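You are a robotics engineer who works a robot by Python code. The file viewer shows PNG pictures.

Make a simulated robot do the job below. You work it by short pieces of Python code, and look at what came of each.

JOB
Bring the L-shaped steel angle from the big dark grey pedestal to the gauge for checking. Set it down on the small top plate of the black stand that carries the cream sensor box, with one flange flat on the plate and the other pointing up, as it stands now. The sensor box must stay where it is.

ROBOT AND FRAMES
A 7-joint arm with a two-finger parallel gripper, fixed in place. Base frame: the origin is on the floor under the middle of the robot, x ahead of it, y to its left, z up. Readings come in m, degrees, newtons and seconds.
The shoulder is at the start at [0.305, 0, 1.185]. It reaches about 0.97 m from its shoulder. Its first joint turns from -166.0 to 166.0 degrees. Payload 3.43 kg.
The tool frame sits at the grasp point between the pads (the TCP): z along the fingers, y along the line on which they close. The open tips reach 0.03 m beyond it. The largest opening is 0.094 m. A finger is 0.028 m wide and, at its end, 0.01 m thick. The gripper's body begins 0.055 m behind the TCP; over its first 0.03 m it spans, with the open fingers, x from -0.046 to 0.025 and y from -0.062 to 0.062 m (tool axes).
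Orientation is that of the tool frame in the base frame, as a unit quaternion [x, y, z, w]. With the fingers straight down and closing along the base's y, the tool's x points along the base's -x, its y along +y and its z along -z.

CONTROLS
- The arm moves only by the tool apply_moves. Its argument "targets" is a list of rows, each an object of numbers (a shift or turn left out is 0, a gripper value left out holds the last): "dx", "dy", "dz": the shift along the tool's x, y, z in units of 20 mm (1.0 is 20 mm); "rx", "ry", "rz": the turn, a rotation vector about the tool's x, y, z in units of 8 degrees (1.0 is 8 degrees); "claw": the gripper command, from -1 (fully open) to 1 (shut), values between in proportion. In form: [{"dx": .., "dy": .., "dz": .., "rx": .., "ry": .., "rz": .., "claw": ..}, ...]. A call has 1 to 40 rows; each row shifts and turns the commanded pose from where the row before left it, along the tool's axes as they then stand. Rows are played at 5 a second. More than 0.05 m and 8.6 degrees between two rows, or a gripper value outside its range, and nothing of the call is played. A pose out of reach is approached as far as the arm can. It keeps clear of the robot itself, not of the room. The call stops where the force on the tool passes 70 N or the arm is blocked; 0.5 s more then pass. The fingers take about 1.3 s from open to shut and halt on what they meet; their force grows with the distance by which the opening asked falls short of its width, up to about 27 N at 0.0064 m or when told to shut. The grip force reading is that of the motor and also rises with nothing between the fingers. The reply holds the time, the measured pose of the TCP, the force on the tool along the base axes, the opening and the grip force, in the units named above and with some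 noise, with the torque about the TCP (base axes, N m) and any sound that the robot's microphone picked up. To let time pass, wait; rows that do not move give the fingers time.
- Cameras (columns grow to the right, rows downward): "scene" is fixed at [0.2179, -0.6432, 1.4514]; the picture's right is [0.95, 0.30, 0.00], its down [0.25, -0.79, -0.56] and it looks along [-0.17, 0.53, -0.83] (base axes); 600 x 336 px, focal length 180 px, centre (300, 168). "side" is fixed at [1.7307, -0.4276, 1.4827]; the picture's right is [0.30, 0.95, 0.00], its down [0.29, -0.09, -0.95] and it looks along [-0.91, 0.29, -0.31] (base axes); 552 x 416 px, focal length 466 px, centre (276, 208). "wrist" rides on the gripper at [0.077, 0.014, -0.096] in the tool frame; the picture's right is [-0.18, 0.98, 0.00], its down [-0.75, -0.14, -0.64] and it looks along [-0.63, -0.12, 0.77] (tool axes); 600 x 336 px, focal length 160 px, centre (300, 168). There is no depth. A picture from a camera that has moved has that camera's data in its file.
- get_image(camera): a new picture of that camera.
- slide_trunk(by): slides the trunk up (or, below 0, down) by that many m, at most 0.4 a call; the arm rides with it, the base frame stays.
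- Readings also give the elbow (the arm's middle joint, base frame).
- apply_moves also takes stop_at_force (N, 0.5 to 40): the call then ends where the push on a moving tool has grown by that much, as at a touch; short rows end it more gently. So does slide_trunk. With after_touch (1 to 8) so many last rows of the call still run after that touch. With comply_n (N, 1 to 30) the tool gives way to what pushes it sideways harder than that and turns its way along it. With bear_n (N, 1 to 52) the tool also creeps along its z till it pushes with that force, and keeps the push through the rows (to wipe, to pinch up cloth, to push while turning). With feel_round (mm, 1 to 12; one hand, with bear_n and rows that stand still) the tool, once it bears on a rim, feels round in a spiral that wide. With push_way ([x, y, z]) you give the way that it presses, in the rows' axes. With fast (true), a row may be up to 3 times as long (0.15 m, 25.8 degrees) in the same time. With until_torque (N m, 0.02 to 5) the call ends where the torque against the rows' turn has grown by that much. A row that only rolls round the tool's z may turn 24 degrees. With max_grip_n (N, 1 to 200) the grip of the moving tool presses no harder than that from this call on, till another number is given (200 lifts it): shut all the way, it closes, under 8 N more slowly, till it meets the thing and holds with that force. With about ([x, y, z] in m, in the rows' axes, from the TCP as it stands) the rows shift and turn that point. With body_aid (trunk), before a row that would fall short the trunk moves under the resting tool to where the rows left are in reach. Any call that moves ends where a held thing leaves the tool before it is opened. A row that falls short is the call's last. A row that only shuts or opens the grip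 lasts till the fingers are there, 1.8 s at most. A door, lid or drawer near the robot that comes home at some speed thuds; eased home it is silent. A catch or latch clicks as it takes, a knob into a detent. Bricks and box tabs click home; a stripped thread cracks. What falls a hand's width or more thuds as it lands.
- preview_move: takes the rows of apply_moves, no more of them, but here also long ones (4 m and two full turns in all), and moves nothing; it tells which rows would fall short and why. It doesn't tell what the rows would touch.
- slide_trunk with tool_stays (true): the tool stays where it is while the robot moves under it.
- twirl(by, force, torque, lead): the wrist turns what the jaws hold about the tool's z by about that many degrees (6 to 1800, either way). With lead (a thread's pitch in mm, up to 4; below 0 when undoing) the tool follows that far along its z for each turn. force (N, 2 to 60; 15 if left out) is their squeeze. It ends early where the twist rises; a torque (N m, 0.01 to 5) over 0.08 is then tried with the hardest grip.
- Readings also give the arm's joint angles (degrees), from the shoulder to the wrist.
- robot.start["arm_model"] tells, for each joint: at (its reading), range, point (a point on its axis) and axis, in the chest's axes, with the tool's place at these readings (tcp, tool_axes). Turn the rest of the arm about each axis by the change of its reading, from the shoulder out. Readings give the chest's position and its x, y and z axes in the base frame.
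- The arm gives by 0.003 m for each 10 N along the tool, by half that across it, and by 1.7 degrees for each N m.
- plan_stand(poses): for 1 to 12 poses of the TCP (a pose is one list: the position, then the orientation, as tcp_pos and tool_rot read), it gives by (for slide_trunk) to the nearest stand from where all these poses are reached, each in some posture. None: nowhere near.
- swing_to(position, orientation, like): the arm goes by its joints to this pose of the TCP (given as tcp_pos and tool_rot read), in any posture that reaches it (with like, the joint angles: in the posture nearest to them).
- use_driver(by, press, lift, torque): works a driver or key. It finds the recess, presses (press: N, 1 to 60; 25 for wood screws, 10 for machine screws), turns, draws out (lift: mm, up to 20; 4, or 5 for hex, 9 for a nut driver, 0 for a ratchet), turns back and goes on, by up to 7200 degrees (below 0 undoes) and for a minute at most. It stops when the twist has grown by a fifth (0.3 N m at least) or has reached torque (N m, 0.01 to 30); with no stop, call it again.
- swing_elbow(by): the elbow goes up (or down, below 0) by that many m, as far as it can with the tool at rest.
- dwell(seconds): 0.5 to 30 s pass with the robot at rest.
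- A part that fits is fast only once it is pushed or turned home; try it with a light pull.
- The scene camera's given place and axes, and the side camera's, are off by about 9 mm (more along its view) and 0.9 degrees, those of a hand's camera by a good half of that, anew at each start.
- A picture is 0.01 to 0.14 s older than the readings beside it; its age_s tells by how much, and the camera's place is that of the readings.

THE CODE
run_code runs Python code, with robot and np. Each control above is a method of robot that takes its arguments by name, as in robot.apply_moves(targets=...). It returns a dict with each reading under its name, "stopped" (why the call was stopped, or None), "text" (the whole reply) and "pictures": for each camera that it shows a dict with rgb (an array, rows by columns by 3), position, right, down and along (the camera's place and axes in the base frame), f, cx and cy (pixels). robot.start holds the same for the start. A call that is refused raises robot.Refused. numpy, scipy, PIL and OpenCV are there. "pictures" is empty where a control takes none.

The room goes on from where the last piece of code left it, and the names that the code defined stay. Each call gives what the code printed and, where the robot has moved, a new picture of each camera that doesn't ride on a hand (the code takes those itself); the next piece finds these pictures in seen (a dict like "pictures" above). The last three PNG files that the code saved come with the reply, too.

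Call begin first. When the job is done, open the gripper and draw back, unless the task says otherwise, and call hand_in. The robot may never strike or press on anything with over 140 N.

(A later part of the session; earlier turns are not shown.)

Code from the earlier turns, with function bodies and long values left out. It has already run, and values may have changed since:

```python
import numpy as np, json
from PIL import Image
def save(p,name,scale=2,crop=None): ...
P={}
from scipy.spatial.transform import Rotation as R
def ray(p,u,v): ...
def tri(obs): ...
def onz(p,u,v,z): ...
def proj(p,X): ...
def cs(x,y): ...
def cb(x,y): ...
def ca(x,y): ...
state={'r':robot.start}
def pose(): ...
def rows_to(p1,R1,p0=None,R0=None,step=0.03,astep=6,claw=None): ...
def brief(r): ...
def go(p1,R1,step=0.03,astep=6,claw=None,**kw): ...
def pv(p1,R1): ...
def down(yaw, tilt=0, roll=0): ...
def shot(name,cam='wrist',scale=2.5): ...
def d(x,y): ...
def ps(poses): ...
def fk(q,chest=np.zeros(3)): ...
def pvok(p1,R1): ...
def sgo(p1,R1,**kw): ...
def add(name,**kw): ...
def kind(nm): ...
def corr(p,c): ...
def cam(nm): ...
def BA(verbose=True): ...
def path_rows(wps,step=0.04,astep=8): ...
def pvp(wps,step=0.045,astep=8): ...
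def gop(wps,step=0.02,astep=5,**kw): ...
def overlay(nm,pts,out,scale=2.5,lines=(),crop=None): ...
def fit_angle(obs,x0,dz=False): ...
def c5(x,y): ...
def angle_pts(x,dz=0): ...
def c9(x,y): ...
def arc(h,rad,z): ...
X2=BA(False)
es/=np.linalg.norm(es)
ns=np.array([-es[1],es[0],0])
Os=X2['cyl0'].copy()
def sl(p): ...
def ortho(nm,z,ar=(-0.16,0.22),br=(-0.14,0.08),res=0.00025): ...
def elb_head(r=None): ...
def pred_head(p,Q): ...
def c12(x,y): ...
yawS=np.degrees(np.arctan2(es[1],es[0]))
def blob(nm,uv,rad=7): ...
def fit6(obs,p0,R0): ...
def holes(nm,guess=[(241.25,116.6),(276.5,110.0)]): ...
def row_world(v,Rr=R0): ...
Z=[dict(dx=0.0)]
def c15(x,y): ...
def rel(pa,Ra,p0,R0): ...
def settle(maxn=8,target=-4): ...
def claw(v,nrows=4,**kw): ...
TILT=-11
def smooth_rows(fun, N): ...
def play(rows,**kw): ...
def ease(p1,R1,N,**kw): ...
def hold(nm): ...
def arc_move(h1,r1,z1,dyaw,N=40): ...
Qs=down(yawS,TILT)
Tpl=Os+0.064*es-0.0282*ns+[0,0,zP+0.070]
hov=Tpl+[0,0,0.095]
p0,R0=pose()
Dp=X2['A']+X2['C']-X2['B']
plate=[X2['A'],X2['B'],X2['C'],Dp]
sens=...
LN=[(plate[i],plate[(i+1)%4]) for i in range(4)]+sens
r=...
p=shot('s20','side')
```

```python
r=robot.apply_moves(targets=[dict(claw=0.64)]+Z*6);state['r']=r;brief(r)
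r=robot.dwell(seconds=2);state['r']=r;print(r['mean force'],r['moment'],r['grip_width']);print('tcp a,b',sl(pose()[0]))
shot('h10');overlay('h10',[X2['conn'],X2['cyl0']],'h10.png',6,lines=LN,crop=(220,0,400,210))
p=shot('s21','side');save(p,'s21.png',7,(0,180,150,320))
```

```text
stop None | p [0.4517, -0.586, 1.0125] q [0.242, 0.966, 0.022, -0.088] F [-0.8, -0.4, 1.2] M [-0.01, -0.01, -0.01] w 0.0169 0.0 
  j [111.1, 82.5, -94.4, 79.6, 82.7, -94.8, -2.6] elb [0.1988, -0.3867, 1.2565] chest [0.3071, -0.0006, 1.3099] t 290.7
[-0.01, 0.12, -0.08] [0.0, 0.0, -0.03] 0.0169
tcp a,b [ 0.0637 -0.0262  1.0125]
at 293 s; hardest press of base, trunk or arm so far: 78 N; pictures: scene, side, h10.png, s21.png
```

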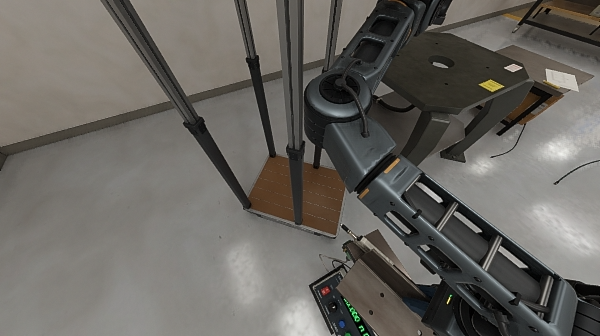

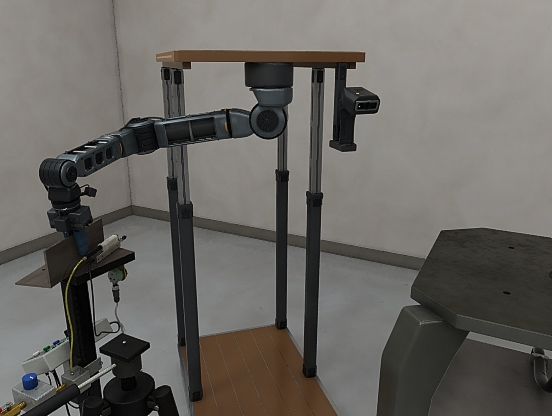

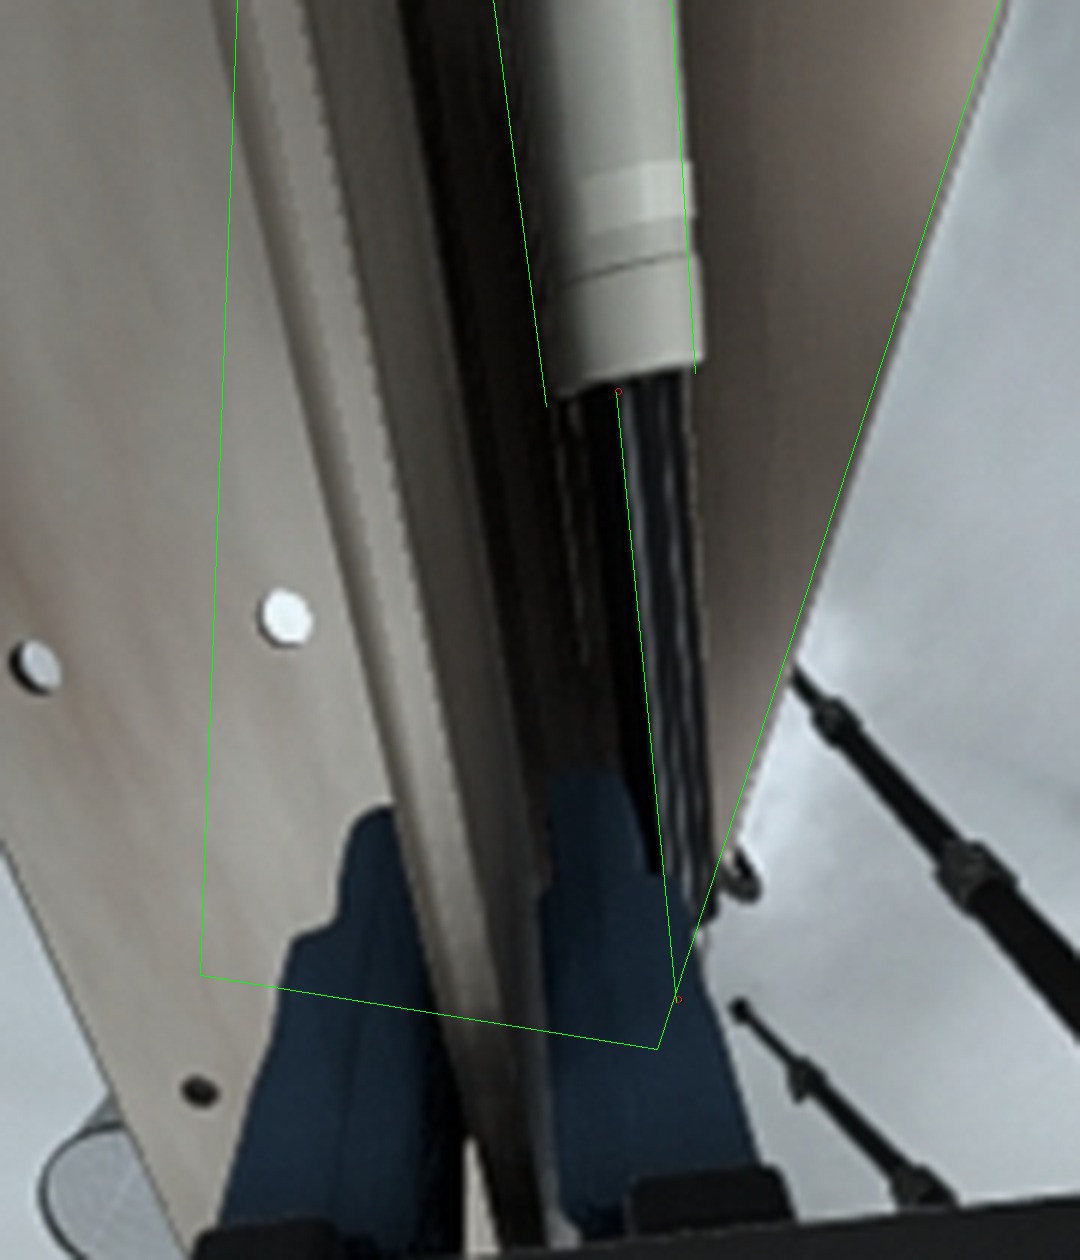

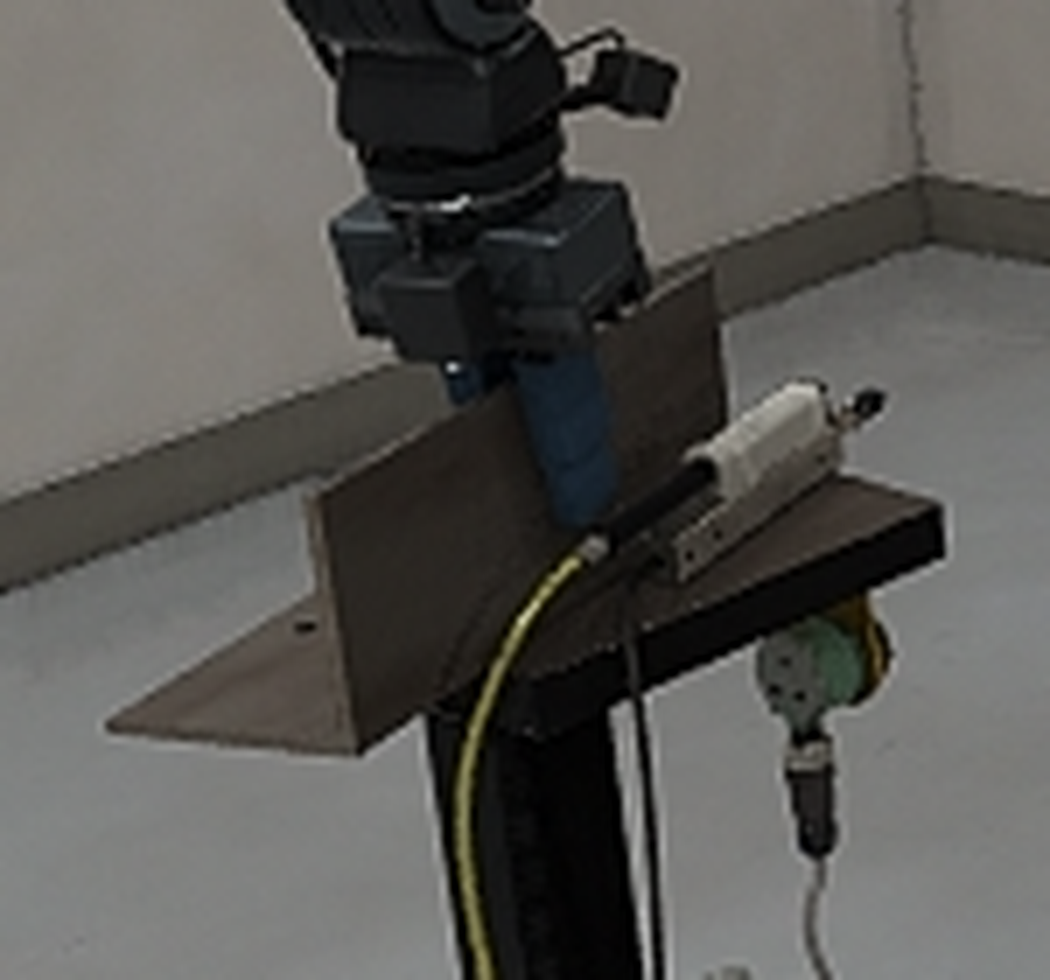

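```python
p0,R0=pose()
r=gop([(p0+[0,0,0.024],R0)],step=0.002,stop_at_force=4);print('tcp a,b',sl(pose()[0]))
if r and not r['stopped'] and pose()[0][2]>1.026:
    r=claw(0.2,3);brief(r)
    p0,R0=pose()
    r=gop([(p0+[0,0,0.085],R0)],step=0.005,stop_at_force=4);print('tcp a,b',sl(pose()[0]),elb_head())
    if r and not r['stopped']: r=claw(-1.0,3);brief(r)
shot('f1');p=shot('s22','side');save(p,'s22.png',7,(0,180,150,320))
```

```text
time_s: 294.8
tcp_pos: [0.4502, -0.5883, 1.0179]
tool_rot: [0.242, 0.966, 0.022, -0.088]
ft_force: [0.7, 1.1, 1.5]
moment: [0.02, -0.01, -0.04]
grip_width: 0.017
gripper_force: 0.5
joint angles: [111.0, 82.6, -93.9, 79.2, 82.8, -95.3, -3.0]
elbow: [0.1975, -0.3845, 1.2601]
joints allow a turn about the tool's z of: [180.0, -160.0]
trunk travel left (down, up): [-0.426, 0.064]
chest position: [0.3071, -0.0005, 1.3099]
chest axes: [[1.0, 0.0, -0.0011], [0.0, 1.0, 0.0009], [0.0011, -0.0009, 1.0]]
hardest press of base, trunk or arm so far: 78 N
stops so far: 1
stopped in row 8: the force on the tool changed by as much as was asked; the commanded pose now lies on the row's line, as far along as the tool got
stop stopped in row 8: the force on the tool changed by as much as was asked; the commanded pose now lies on the row's line, as far along as the tool got | p [0.4502, -0.5883, 1.0179] q [0.242, 0.966, 0.022, -0.088] F [0.7, 1.1, 1.5] M [0.02, -0.01, -0.04] w 0.017 0.5 
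  j [111.0, 82.6, -93.9, 79.2, 82.8, -95.3, -3.0] elb [0.1975, -0.3845, 1.2601] chest [0.3071, -0.0005, 1.3099] t 294.8
tcp a,b [ 0.0635 -0.029   1.0179]
at 295 s; hardest press of base, trunk or arm so far: 78 N; pictures: scene, side, f1.png, s22.png
```

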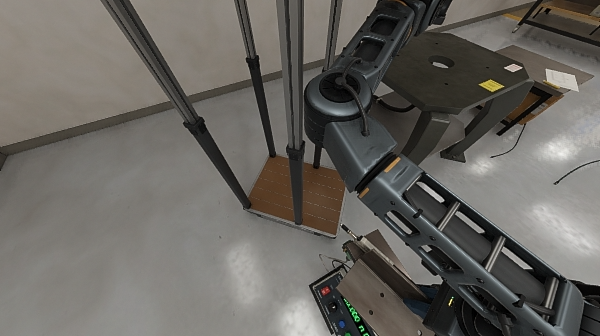

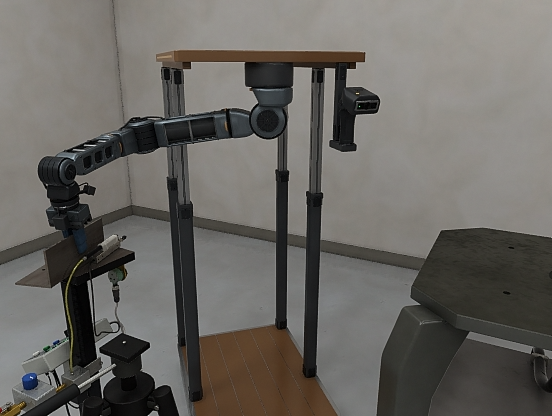

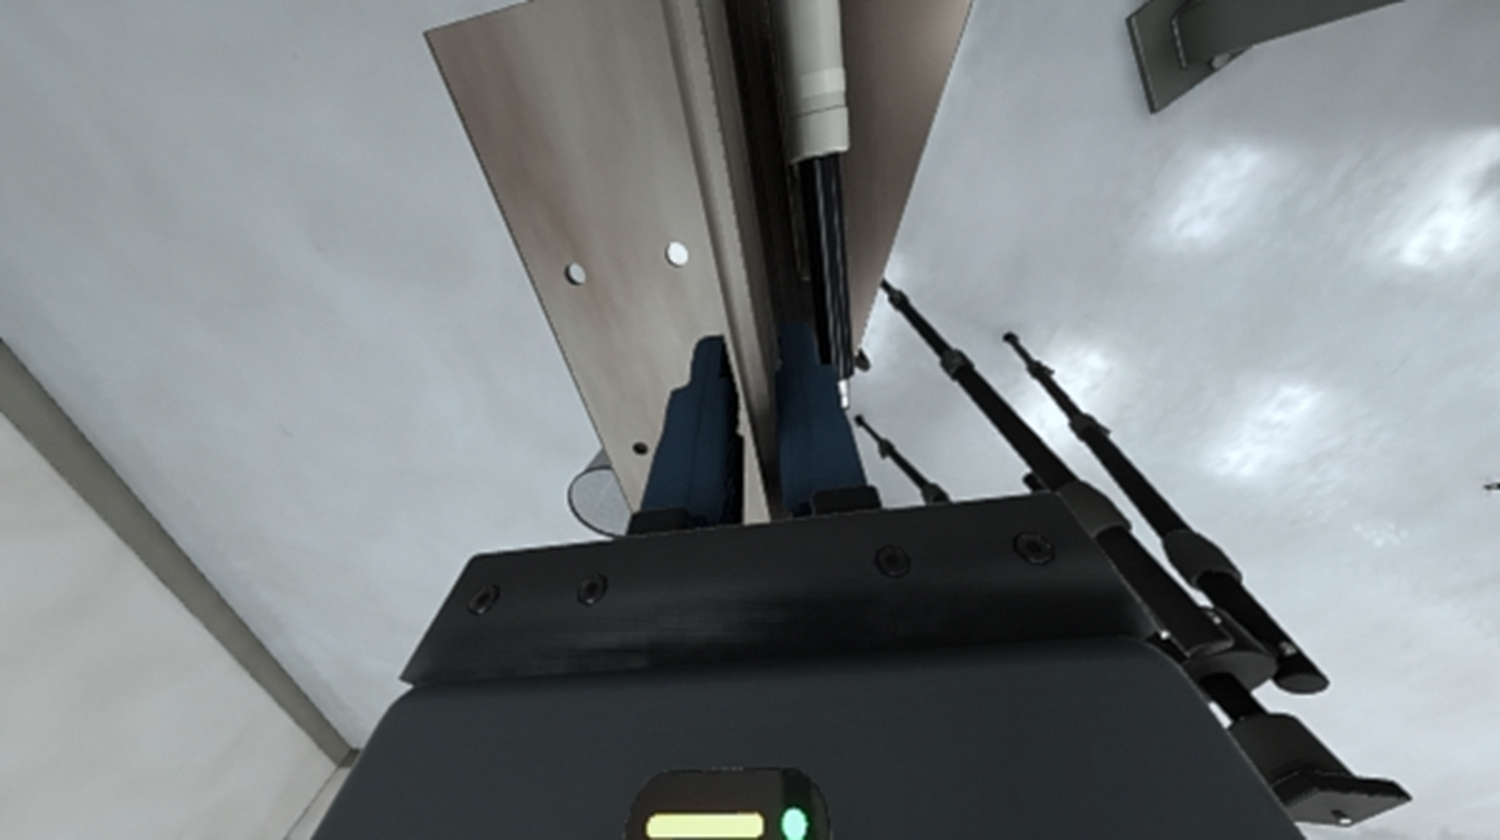

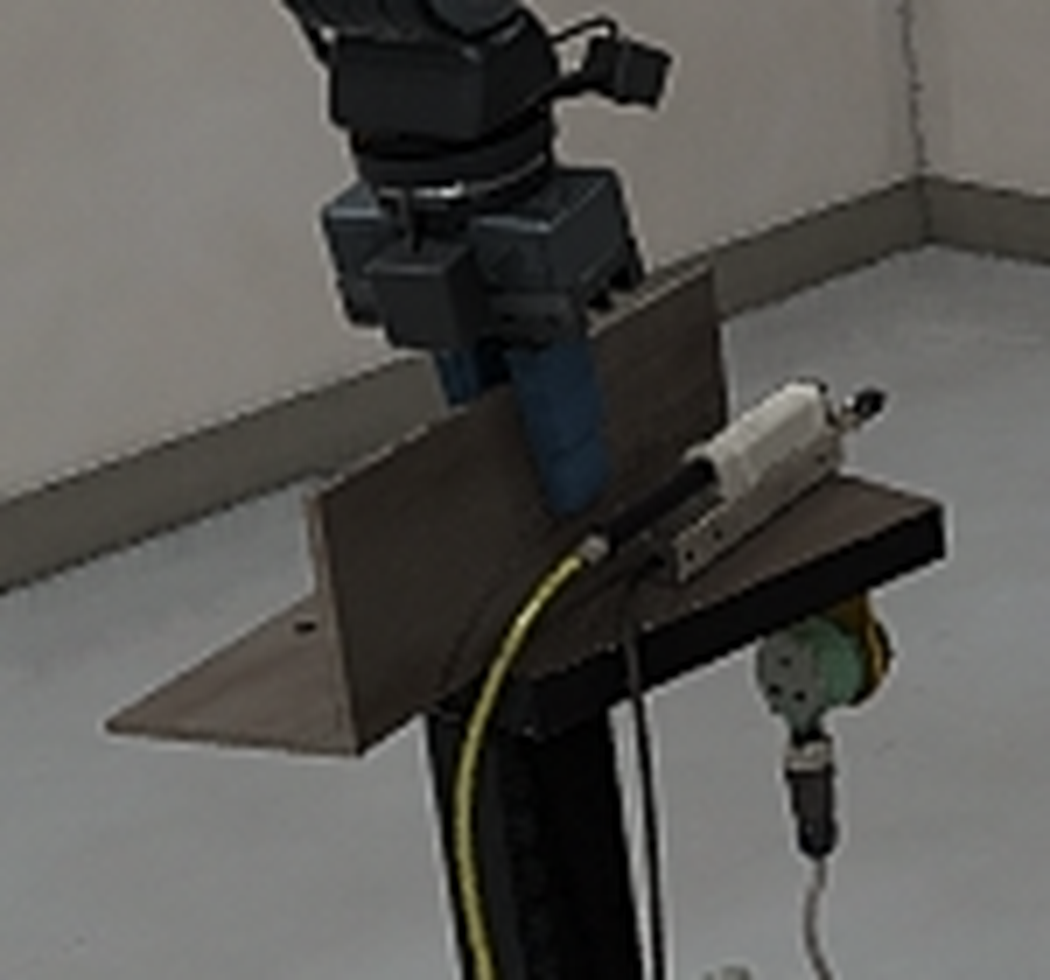

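```python
p0,R0=pose()
r=gop([(p0+0.003*ns+[0,0,0.003],R0),(p0+0.003*ns+[0,0,0.009],R0)],step=0.0015,stop_at_force=6);print('tcp a,b',sl(pose()[0]))
if r and not r['stopped'] and pose()[0][2]>1.023:
    r=claw(0.3,3);brief(r)
    p0,R0=pose()
    r=gop([(p0+[0,0,0.09],R0)],step=0.005,stop_at_force=5);print('tcp a,b',sl(pose()[0]),elb_head())
    if r and not r['stopped']: r=claw(-1.0,3);brief(r)
shot('f2');p=shot('s23','side');save(p,'s23.png',7,(0,180,150,320))
```

```text
stop None | p [0.4509, -0.585, 1.0257] q [0.242, 0.966, 0.022, -0.088] F [0.3, -0.3, 0.3] M [-0.02, 0.01, 0.0] w 0.0169 0.1 
  j [111.3, 83.1, -93.3, 80.3, 83.2, -96.1, -2.3] elb [0.1982, -0.3858, 1.262] chest [0.3071, -0.0007, 1.3099] t 296.8
tcp a,b [ 0.0626 -0.0257  1.0257]
stop None | p [0.4521, -0.5853, 1.026] q [0.242, 0.966, 0.022, -0.089] F [0.3, 0.6, -0.1] M [0.0, 0.01, 0.0] w 0.0327 0.1 
  j [111.1, 83.1, -93.2, 80.1, 83.2, -96.2, -2.4] elb [0.1954, -0.3861, 1.261] chest [0.3071, -0.0007, 1.3099] t 298.1
stop None | p [0.4525, -0.585, 1.1179] q [0.242, 0.966, 0.022, -0.089] F [1.5, 0.5, 0.6] M [0.02, -0.03, 0.0] w 0.0327 0.0 
  j [111.4, 89.8, -89.0, 81.5, 89.2, -101.5, -1.7] elb [0.1939, -0.3889, 1.317] chest [0.3066, -0.0017, 1.315] t 302.4
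tcp a,b [ 0.064  -0.025   1.1179] (-106.2, 0.002)
stop None | p [0.4527, -0.584, 1.1179] q [0.242, 0.966, 0.023, -0.092] F [0.2, -0.3, -0.5] M [0.02, 0.0, 0.0] w 0.094 0.1 
  j [111.3, 89.8, -88.9, 81.4, 89.3, -101.8, -1.8] elb [0.1935, -0.3896, 1.3152] chest [0.3066, -0.0017, 1.315] t 304.6
at 305 s; hardest press of base, trunk or arm so far: 78 N; pictures: scene, side, f2.png, s23.png
```

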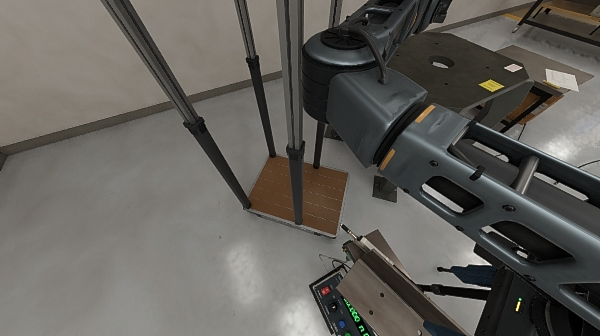

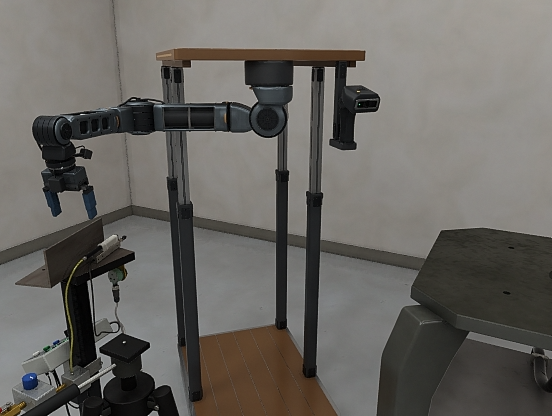

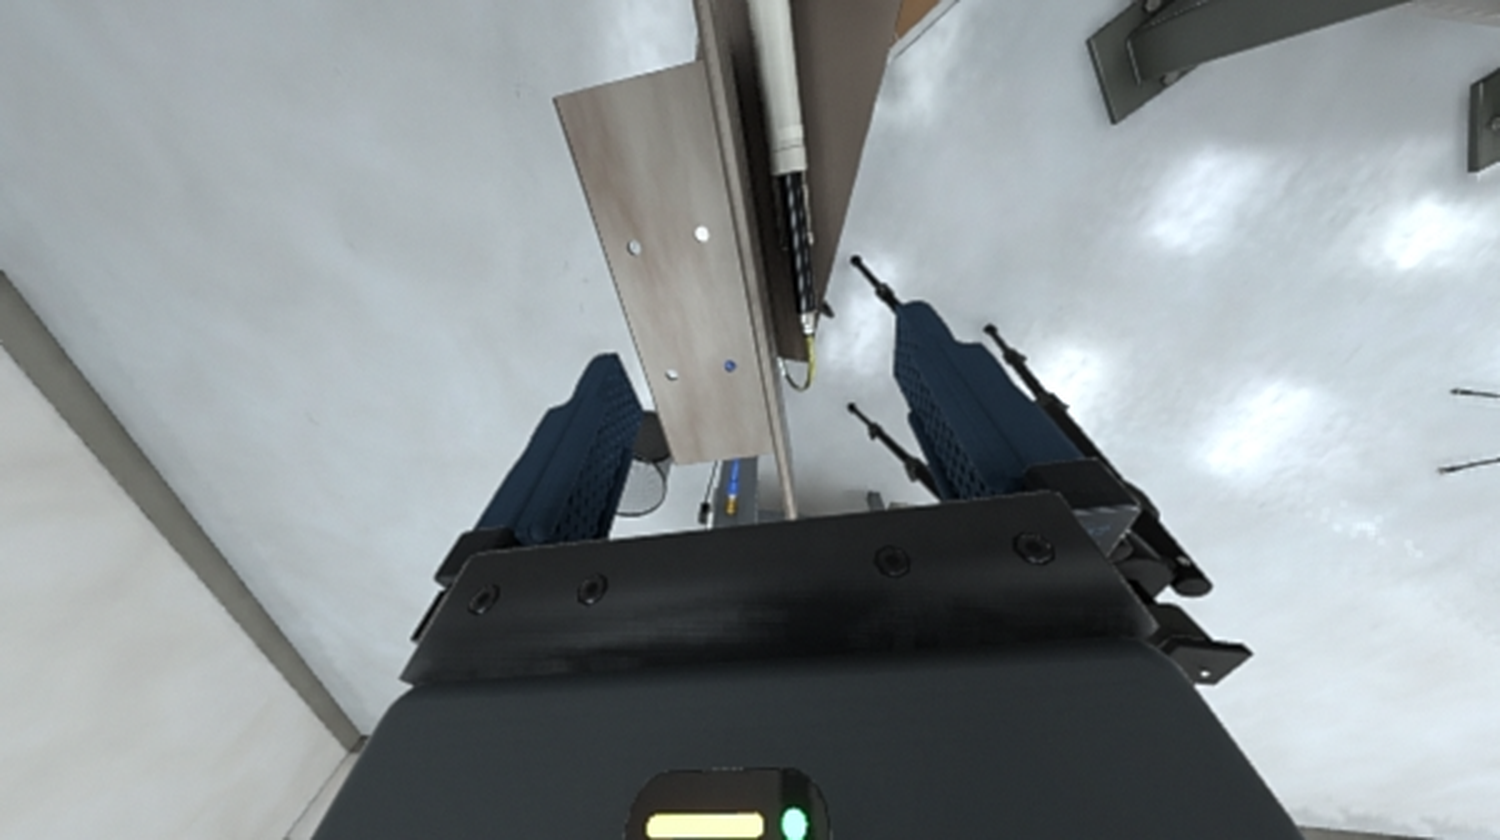

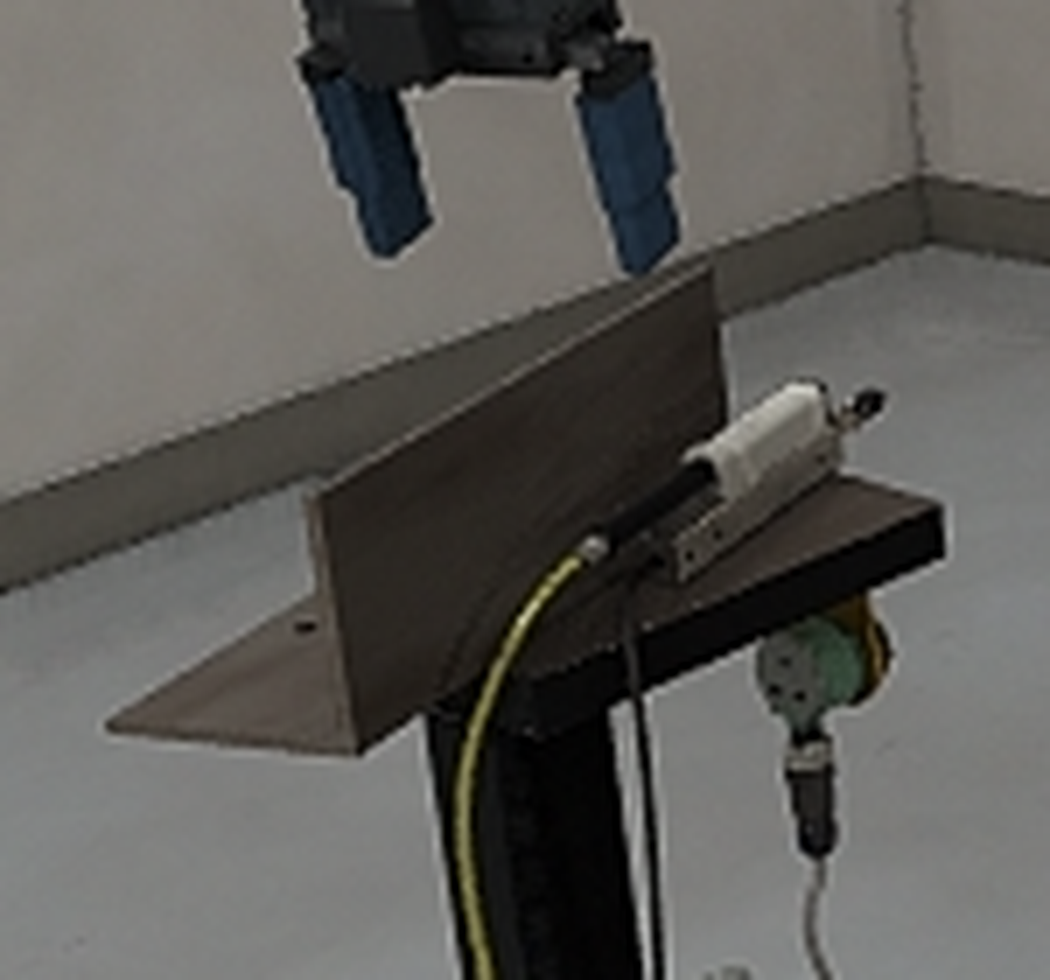

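```python
def c23(x,y): return x/7,180+y/7
ob={'f2':dict(toeM=d(554,99),toeP=d(672,464),h1=d(671,375),h2=d(730,366),h3=d(633,247),h4=d(701,234)),
    's23':dict(toeP=c23(105,727),topM=c23(705,263),topP=c23(313,492))}
pa,Ra=fit6(ob,Tpl-[0,0,0.07],R.from_euler('z',yawS,degrees=True))
com=pa+Ra.apply([0,-0.0246,0.028]);print('origin a,b',sl(pa),'com',sl(com))
for i in range(4):
    a,b=plate[i][:2],plate[(i+1)%4][:2];t=(b-a)/np.linalg.norm(b-a);print('ABCD'[i],'edge margin',round(float((com[:2]-a)@[t[1],-t[0]]),4))
p0,R0=pose()
r=ease([0.56,-0.53,1.14],down(-28,-5),16)
if r and not r['stopped']: r=arc_move(-15,0.52,1.14,15,26)
r=robot.dwell(seconds=5);state['r']=r;print(r['text'])
shot('s24','side');shot('c24','scene')
a=np.hstack([np.asarray(P[k]['rgb'])[190:330,0:150] for k in ['side','s24']]).astype(np.uint8);Image.fromarray(a).resize((1500,700),Image.LANCZOS).save('a.png')
a=np.hstack([np.asarray(P[k]['rgb'])[200:336,300:480] for k in ['scene','c24']]).astype(np.uint8);Image.fromarray(a).resize((1620,612),Image.LANCZOS).save('b.png')
```

```text
p [ 0.4528 -0.5891  0.9417] yaw,pitch,roll [-28.54  -0.35  -0.38] res [0.6 1.6 0.1 0.7 0.3 0.3 0.6 1.1 1. ]
origin a,b [ 0.0662 -0.0284  0.9417] com [ 0.0658 -0.0528  0.9699]
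A edge margin 0.0674
B edge margin 0.0347
C edge margin 0.0326
D edge margin 0.1657
stop None | p [0.5593, -0.5321, 1.1387] q [0.239, 0.97, 0.01, -0.04] F [0.8, -0.2, 0.0] M [0.02, -0.01, 0.01] w 0.094 0.0 
  j [104.6, 88.4, -85.4, 88.3, 89.2, -99.1, 11.5] elb [0.2397, -0.4005, 1.3187] chest [0.307, -0.0003, 1.3247] t 308.1
  elbow heading (-99.5, -0.006)
stop None | p [0.8072, -0.1335, 1.1406] q [0.113, 0.993, 0.008, -0.04] F [-0.1, 1.0, 0.4] M [-0.01, 0.0, 0.02] w 0.094 0.0 
  j [62.5, 87.2, -84.6, 103.1, 92.4, -98.4, 53.9] elb [0.5233, -0.3371, 1.3126] chest [0.3072, -0.0012, 1.3272] t 313.6
  elbow heading (-57.2, -0.015)
time_s: 318.6
tcp_pos: [0.8071, -0.1337, 1.1406]
tool_rot: [0.113, 0.993, 0.008, -0.04]
ft_force: [0.1, -0.5, -0.1]
mean force: [0.06, 0.05, -0.15]
moment: [-0.04, 0.04, 0.0]
grip_width: 0.094
gripper_force: 0.1
joint angles: [62.5, 87.2, -84.6, 103.1, 92.4, -98.4, 53.9]
elbow: [0.5233, -0.3371, 1.3126]
trunk travel left (down, up): [-0.441, 0.049]
chest position: [0.3072, -0.0012, 1.3272]
chest axes: [[1.0, 0.0, -0.0016], [0.0, 1.0, 0.0005], [0.0016, -0.0005, 1.0]]
hardest press of base, trunk or arm so far: 78 N
stops so far: 1
at 319 s; hardest press of base, trunk or arm so far: 78 N; pictures: scene, side, c24.png, a.png, b.png
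```

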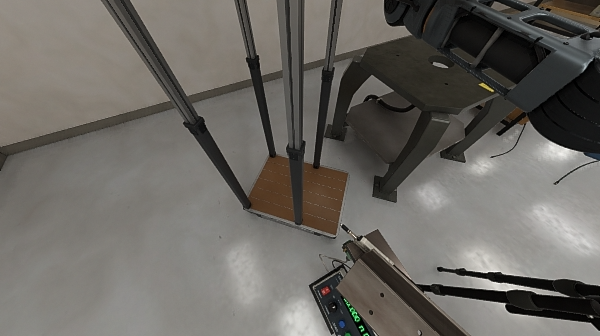

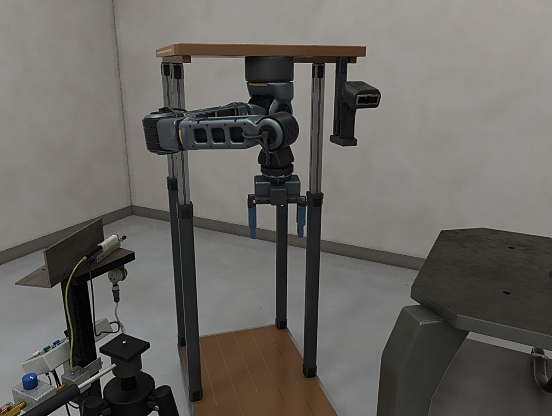

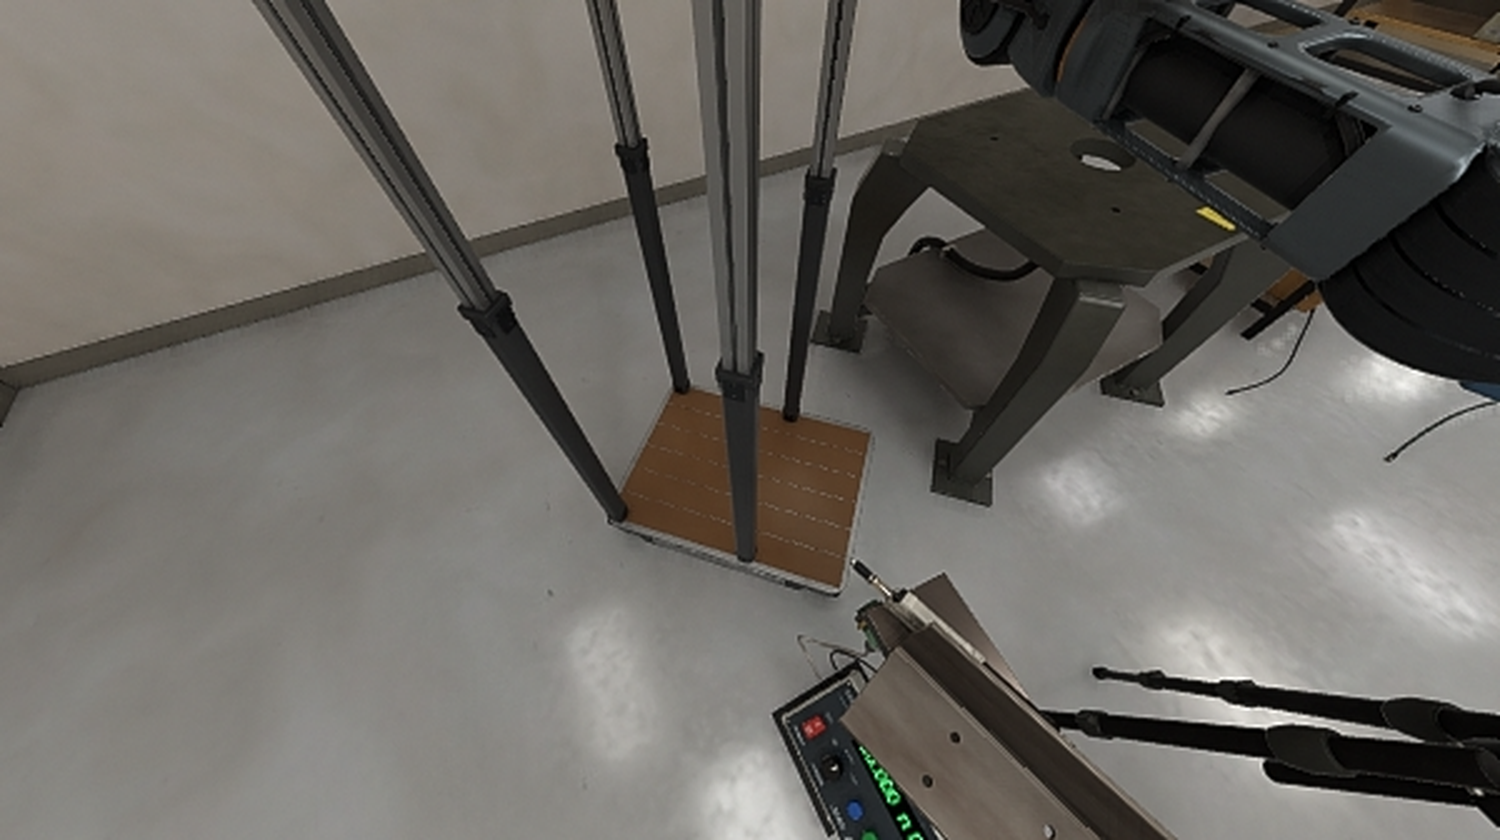

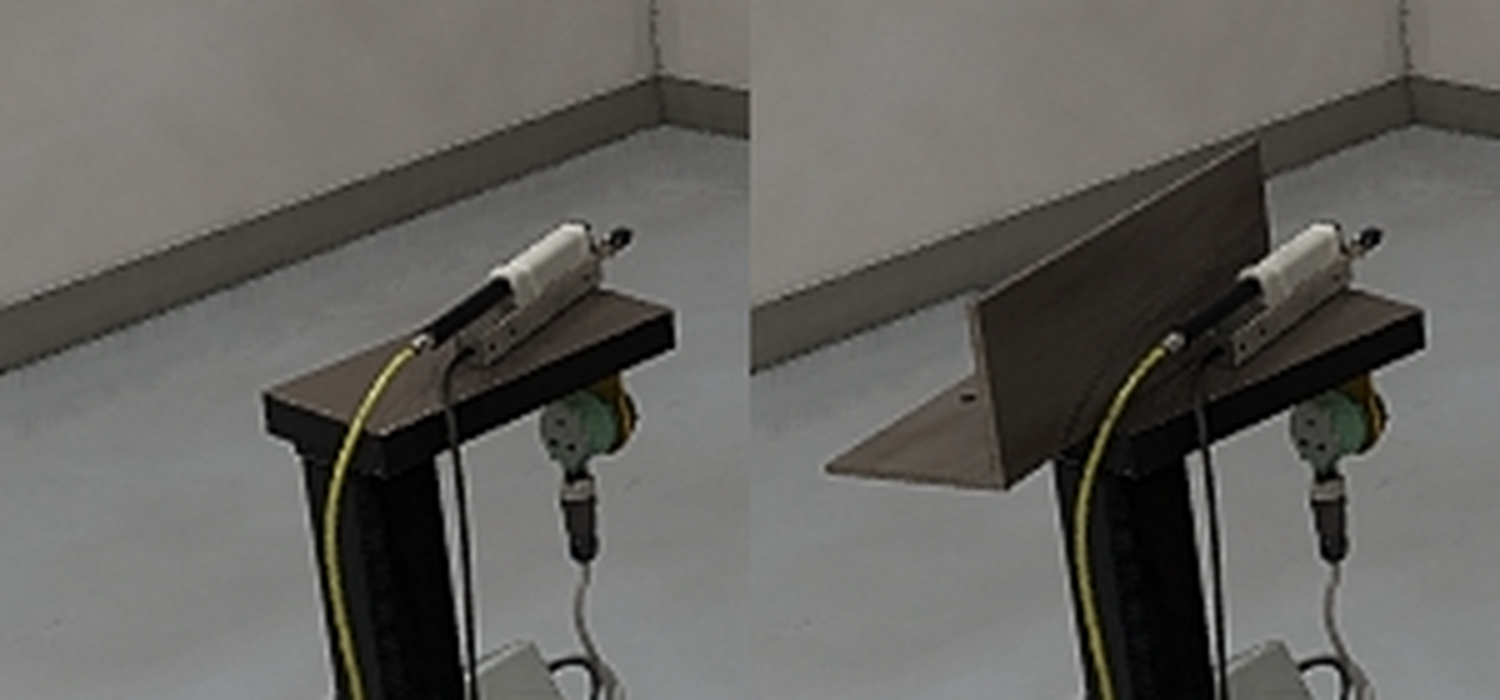

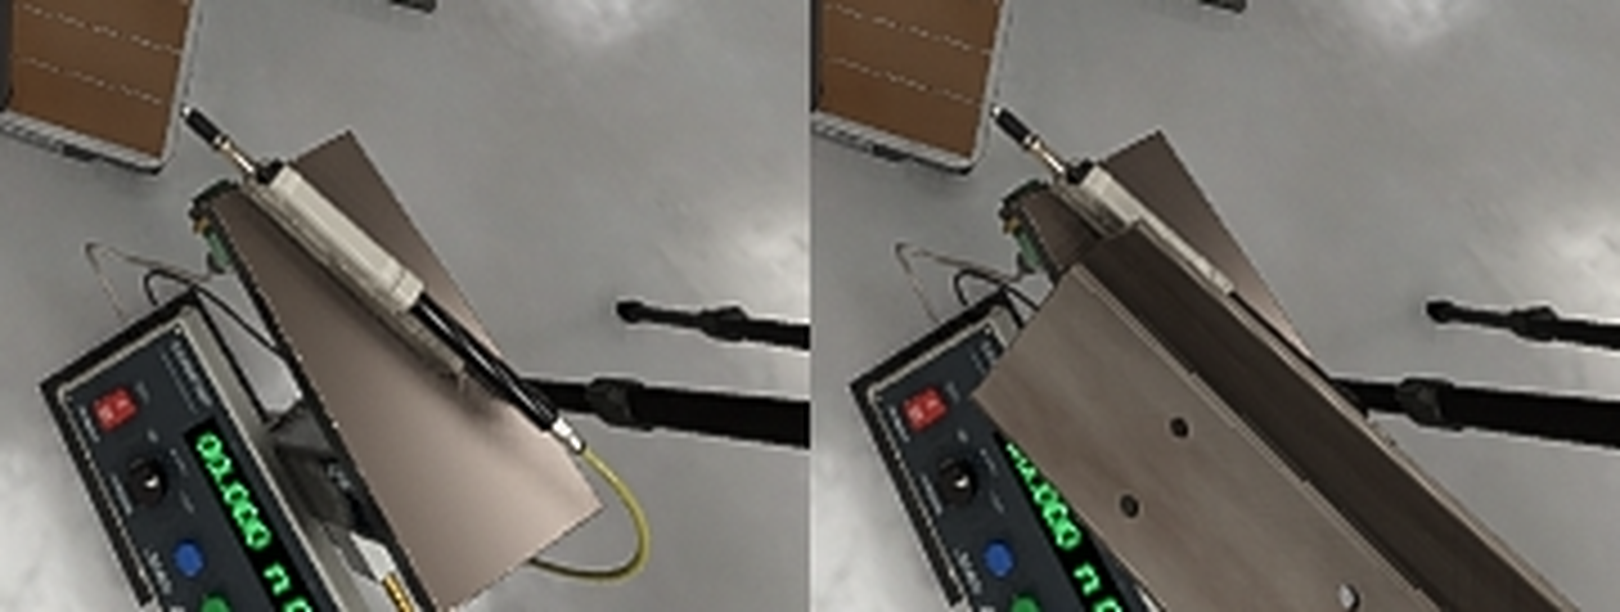

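Request:
hand_in()

```text
Handed in.
```

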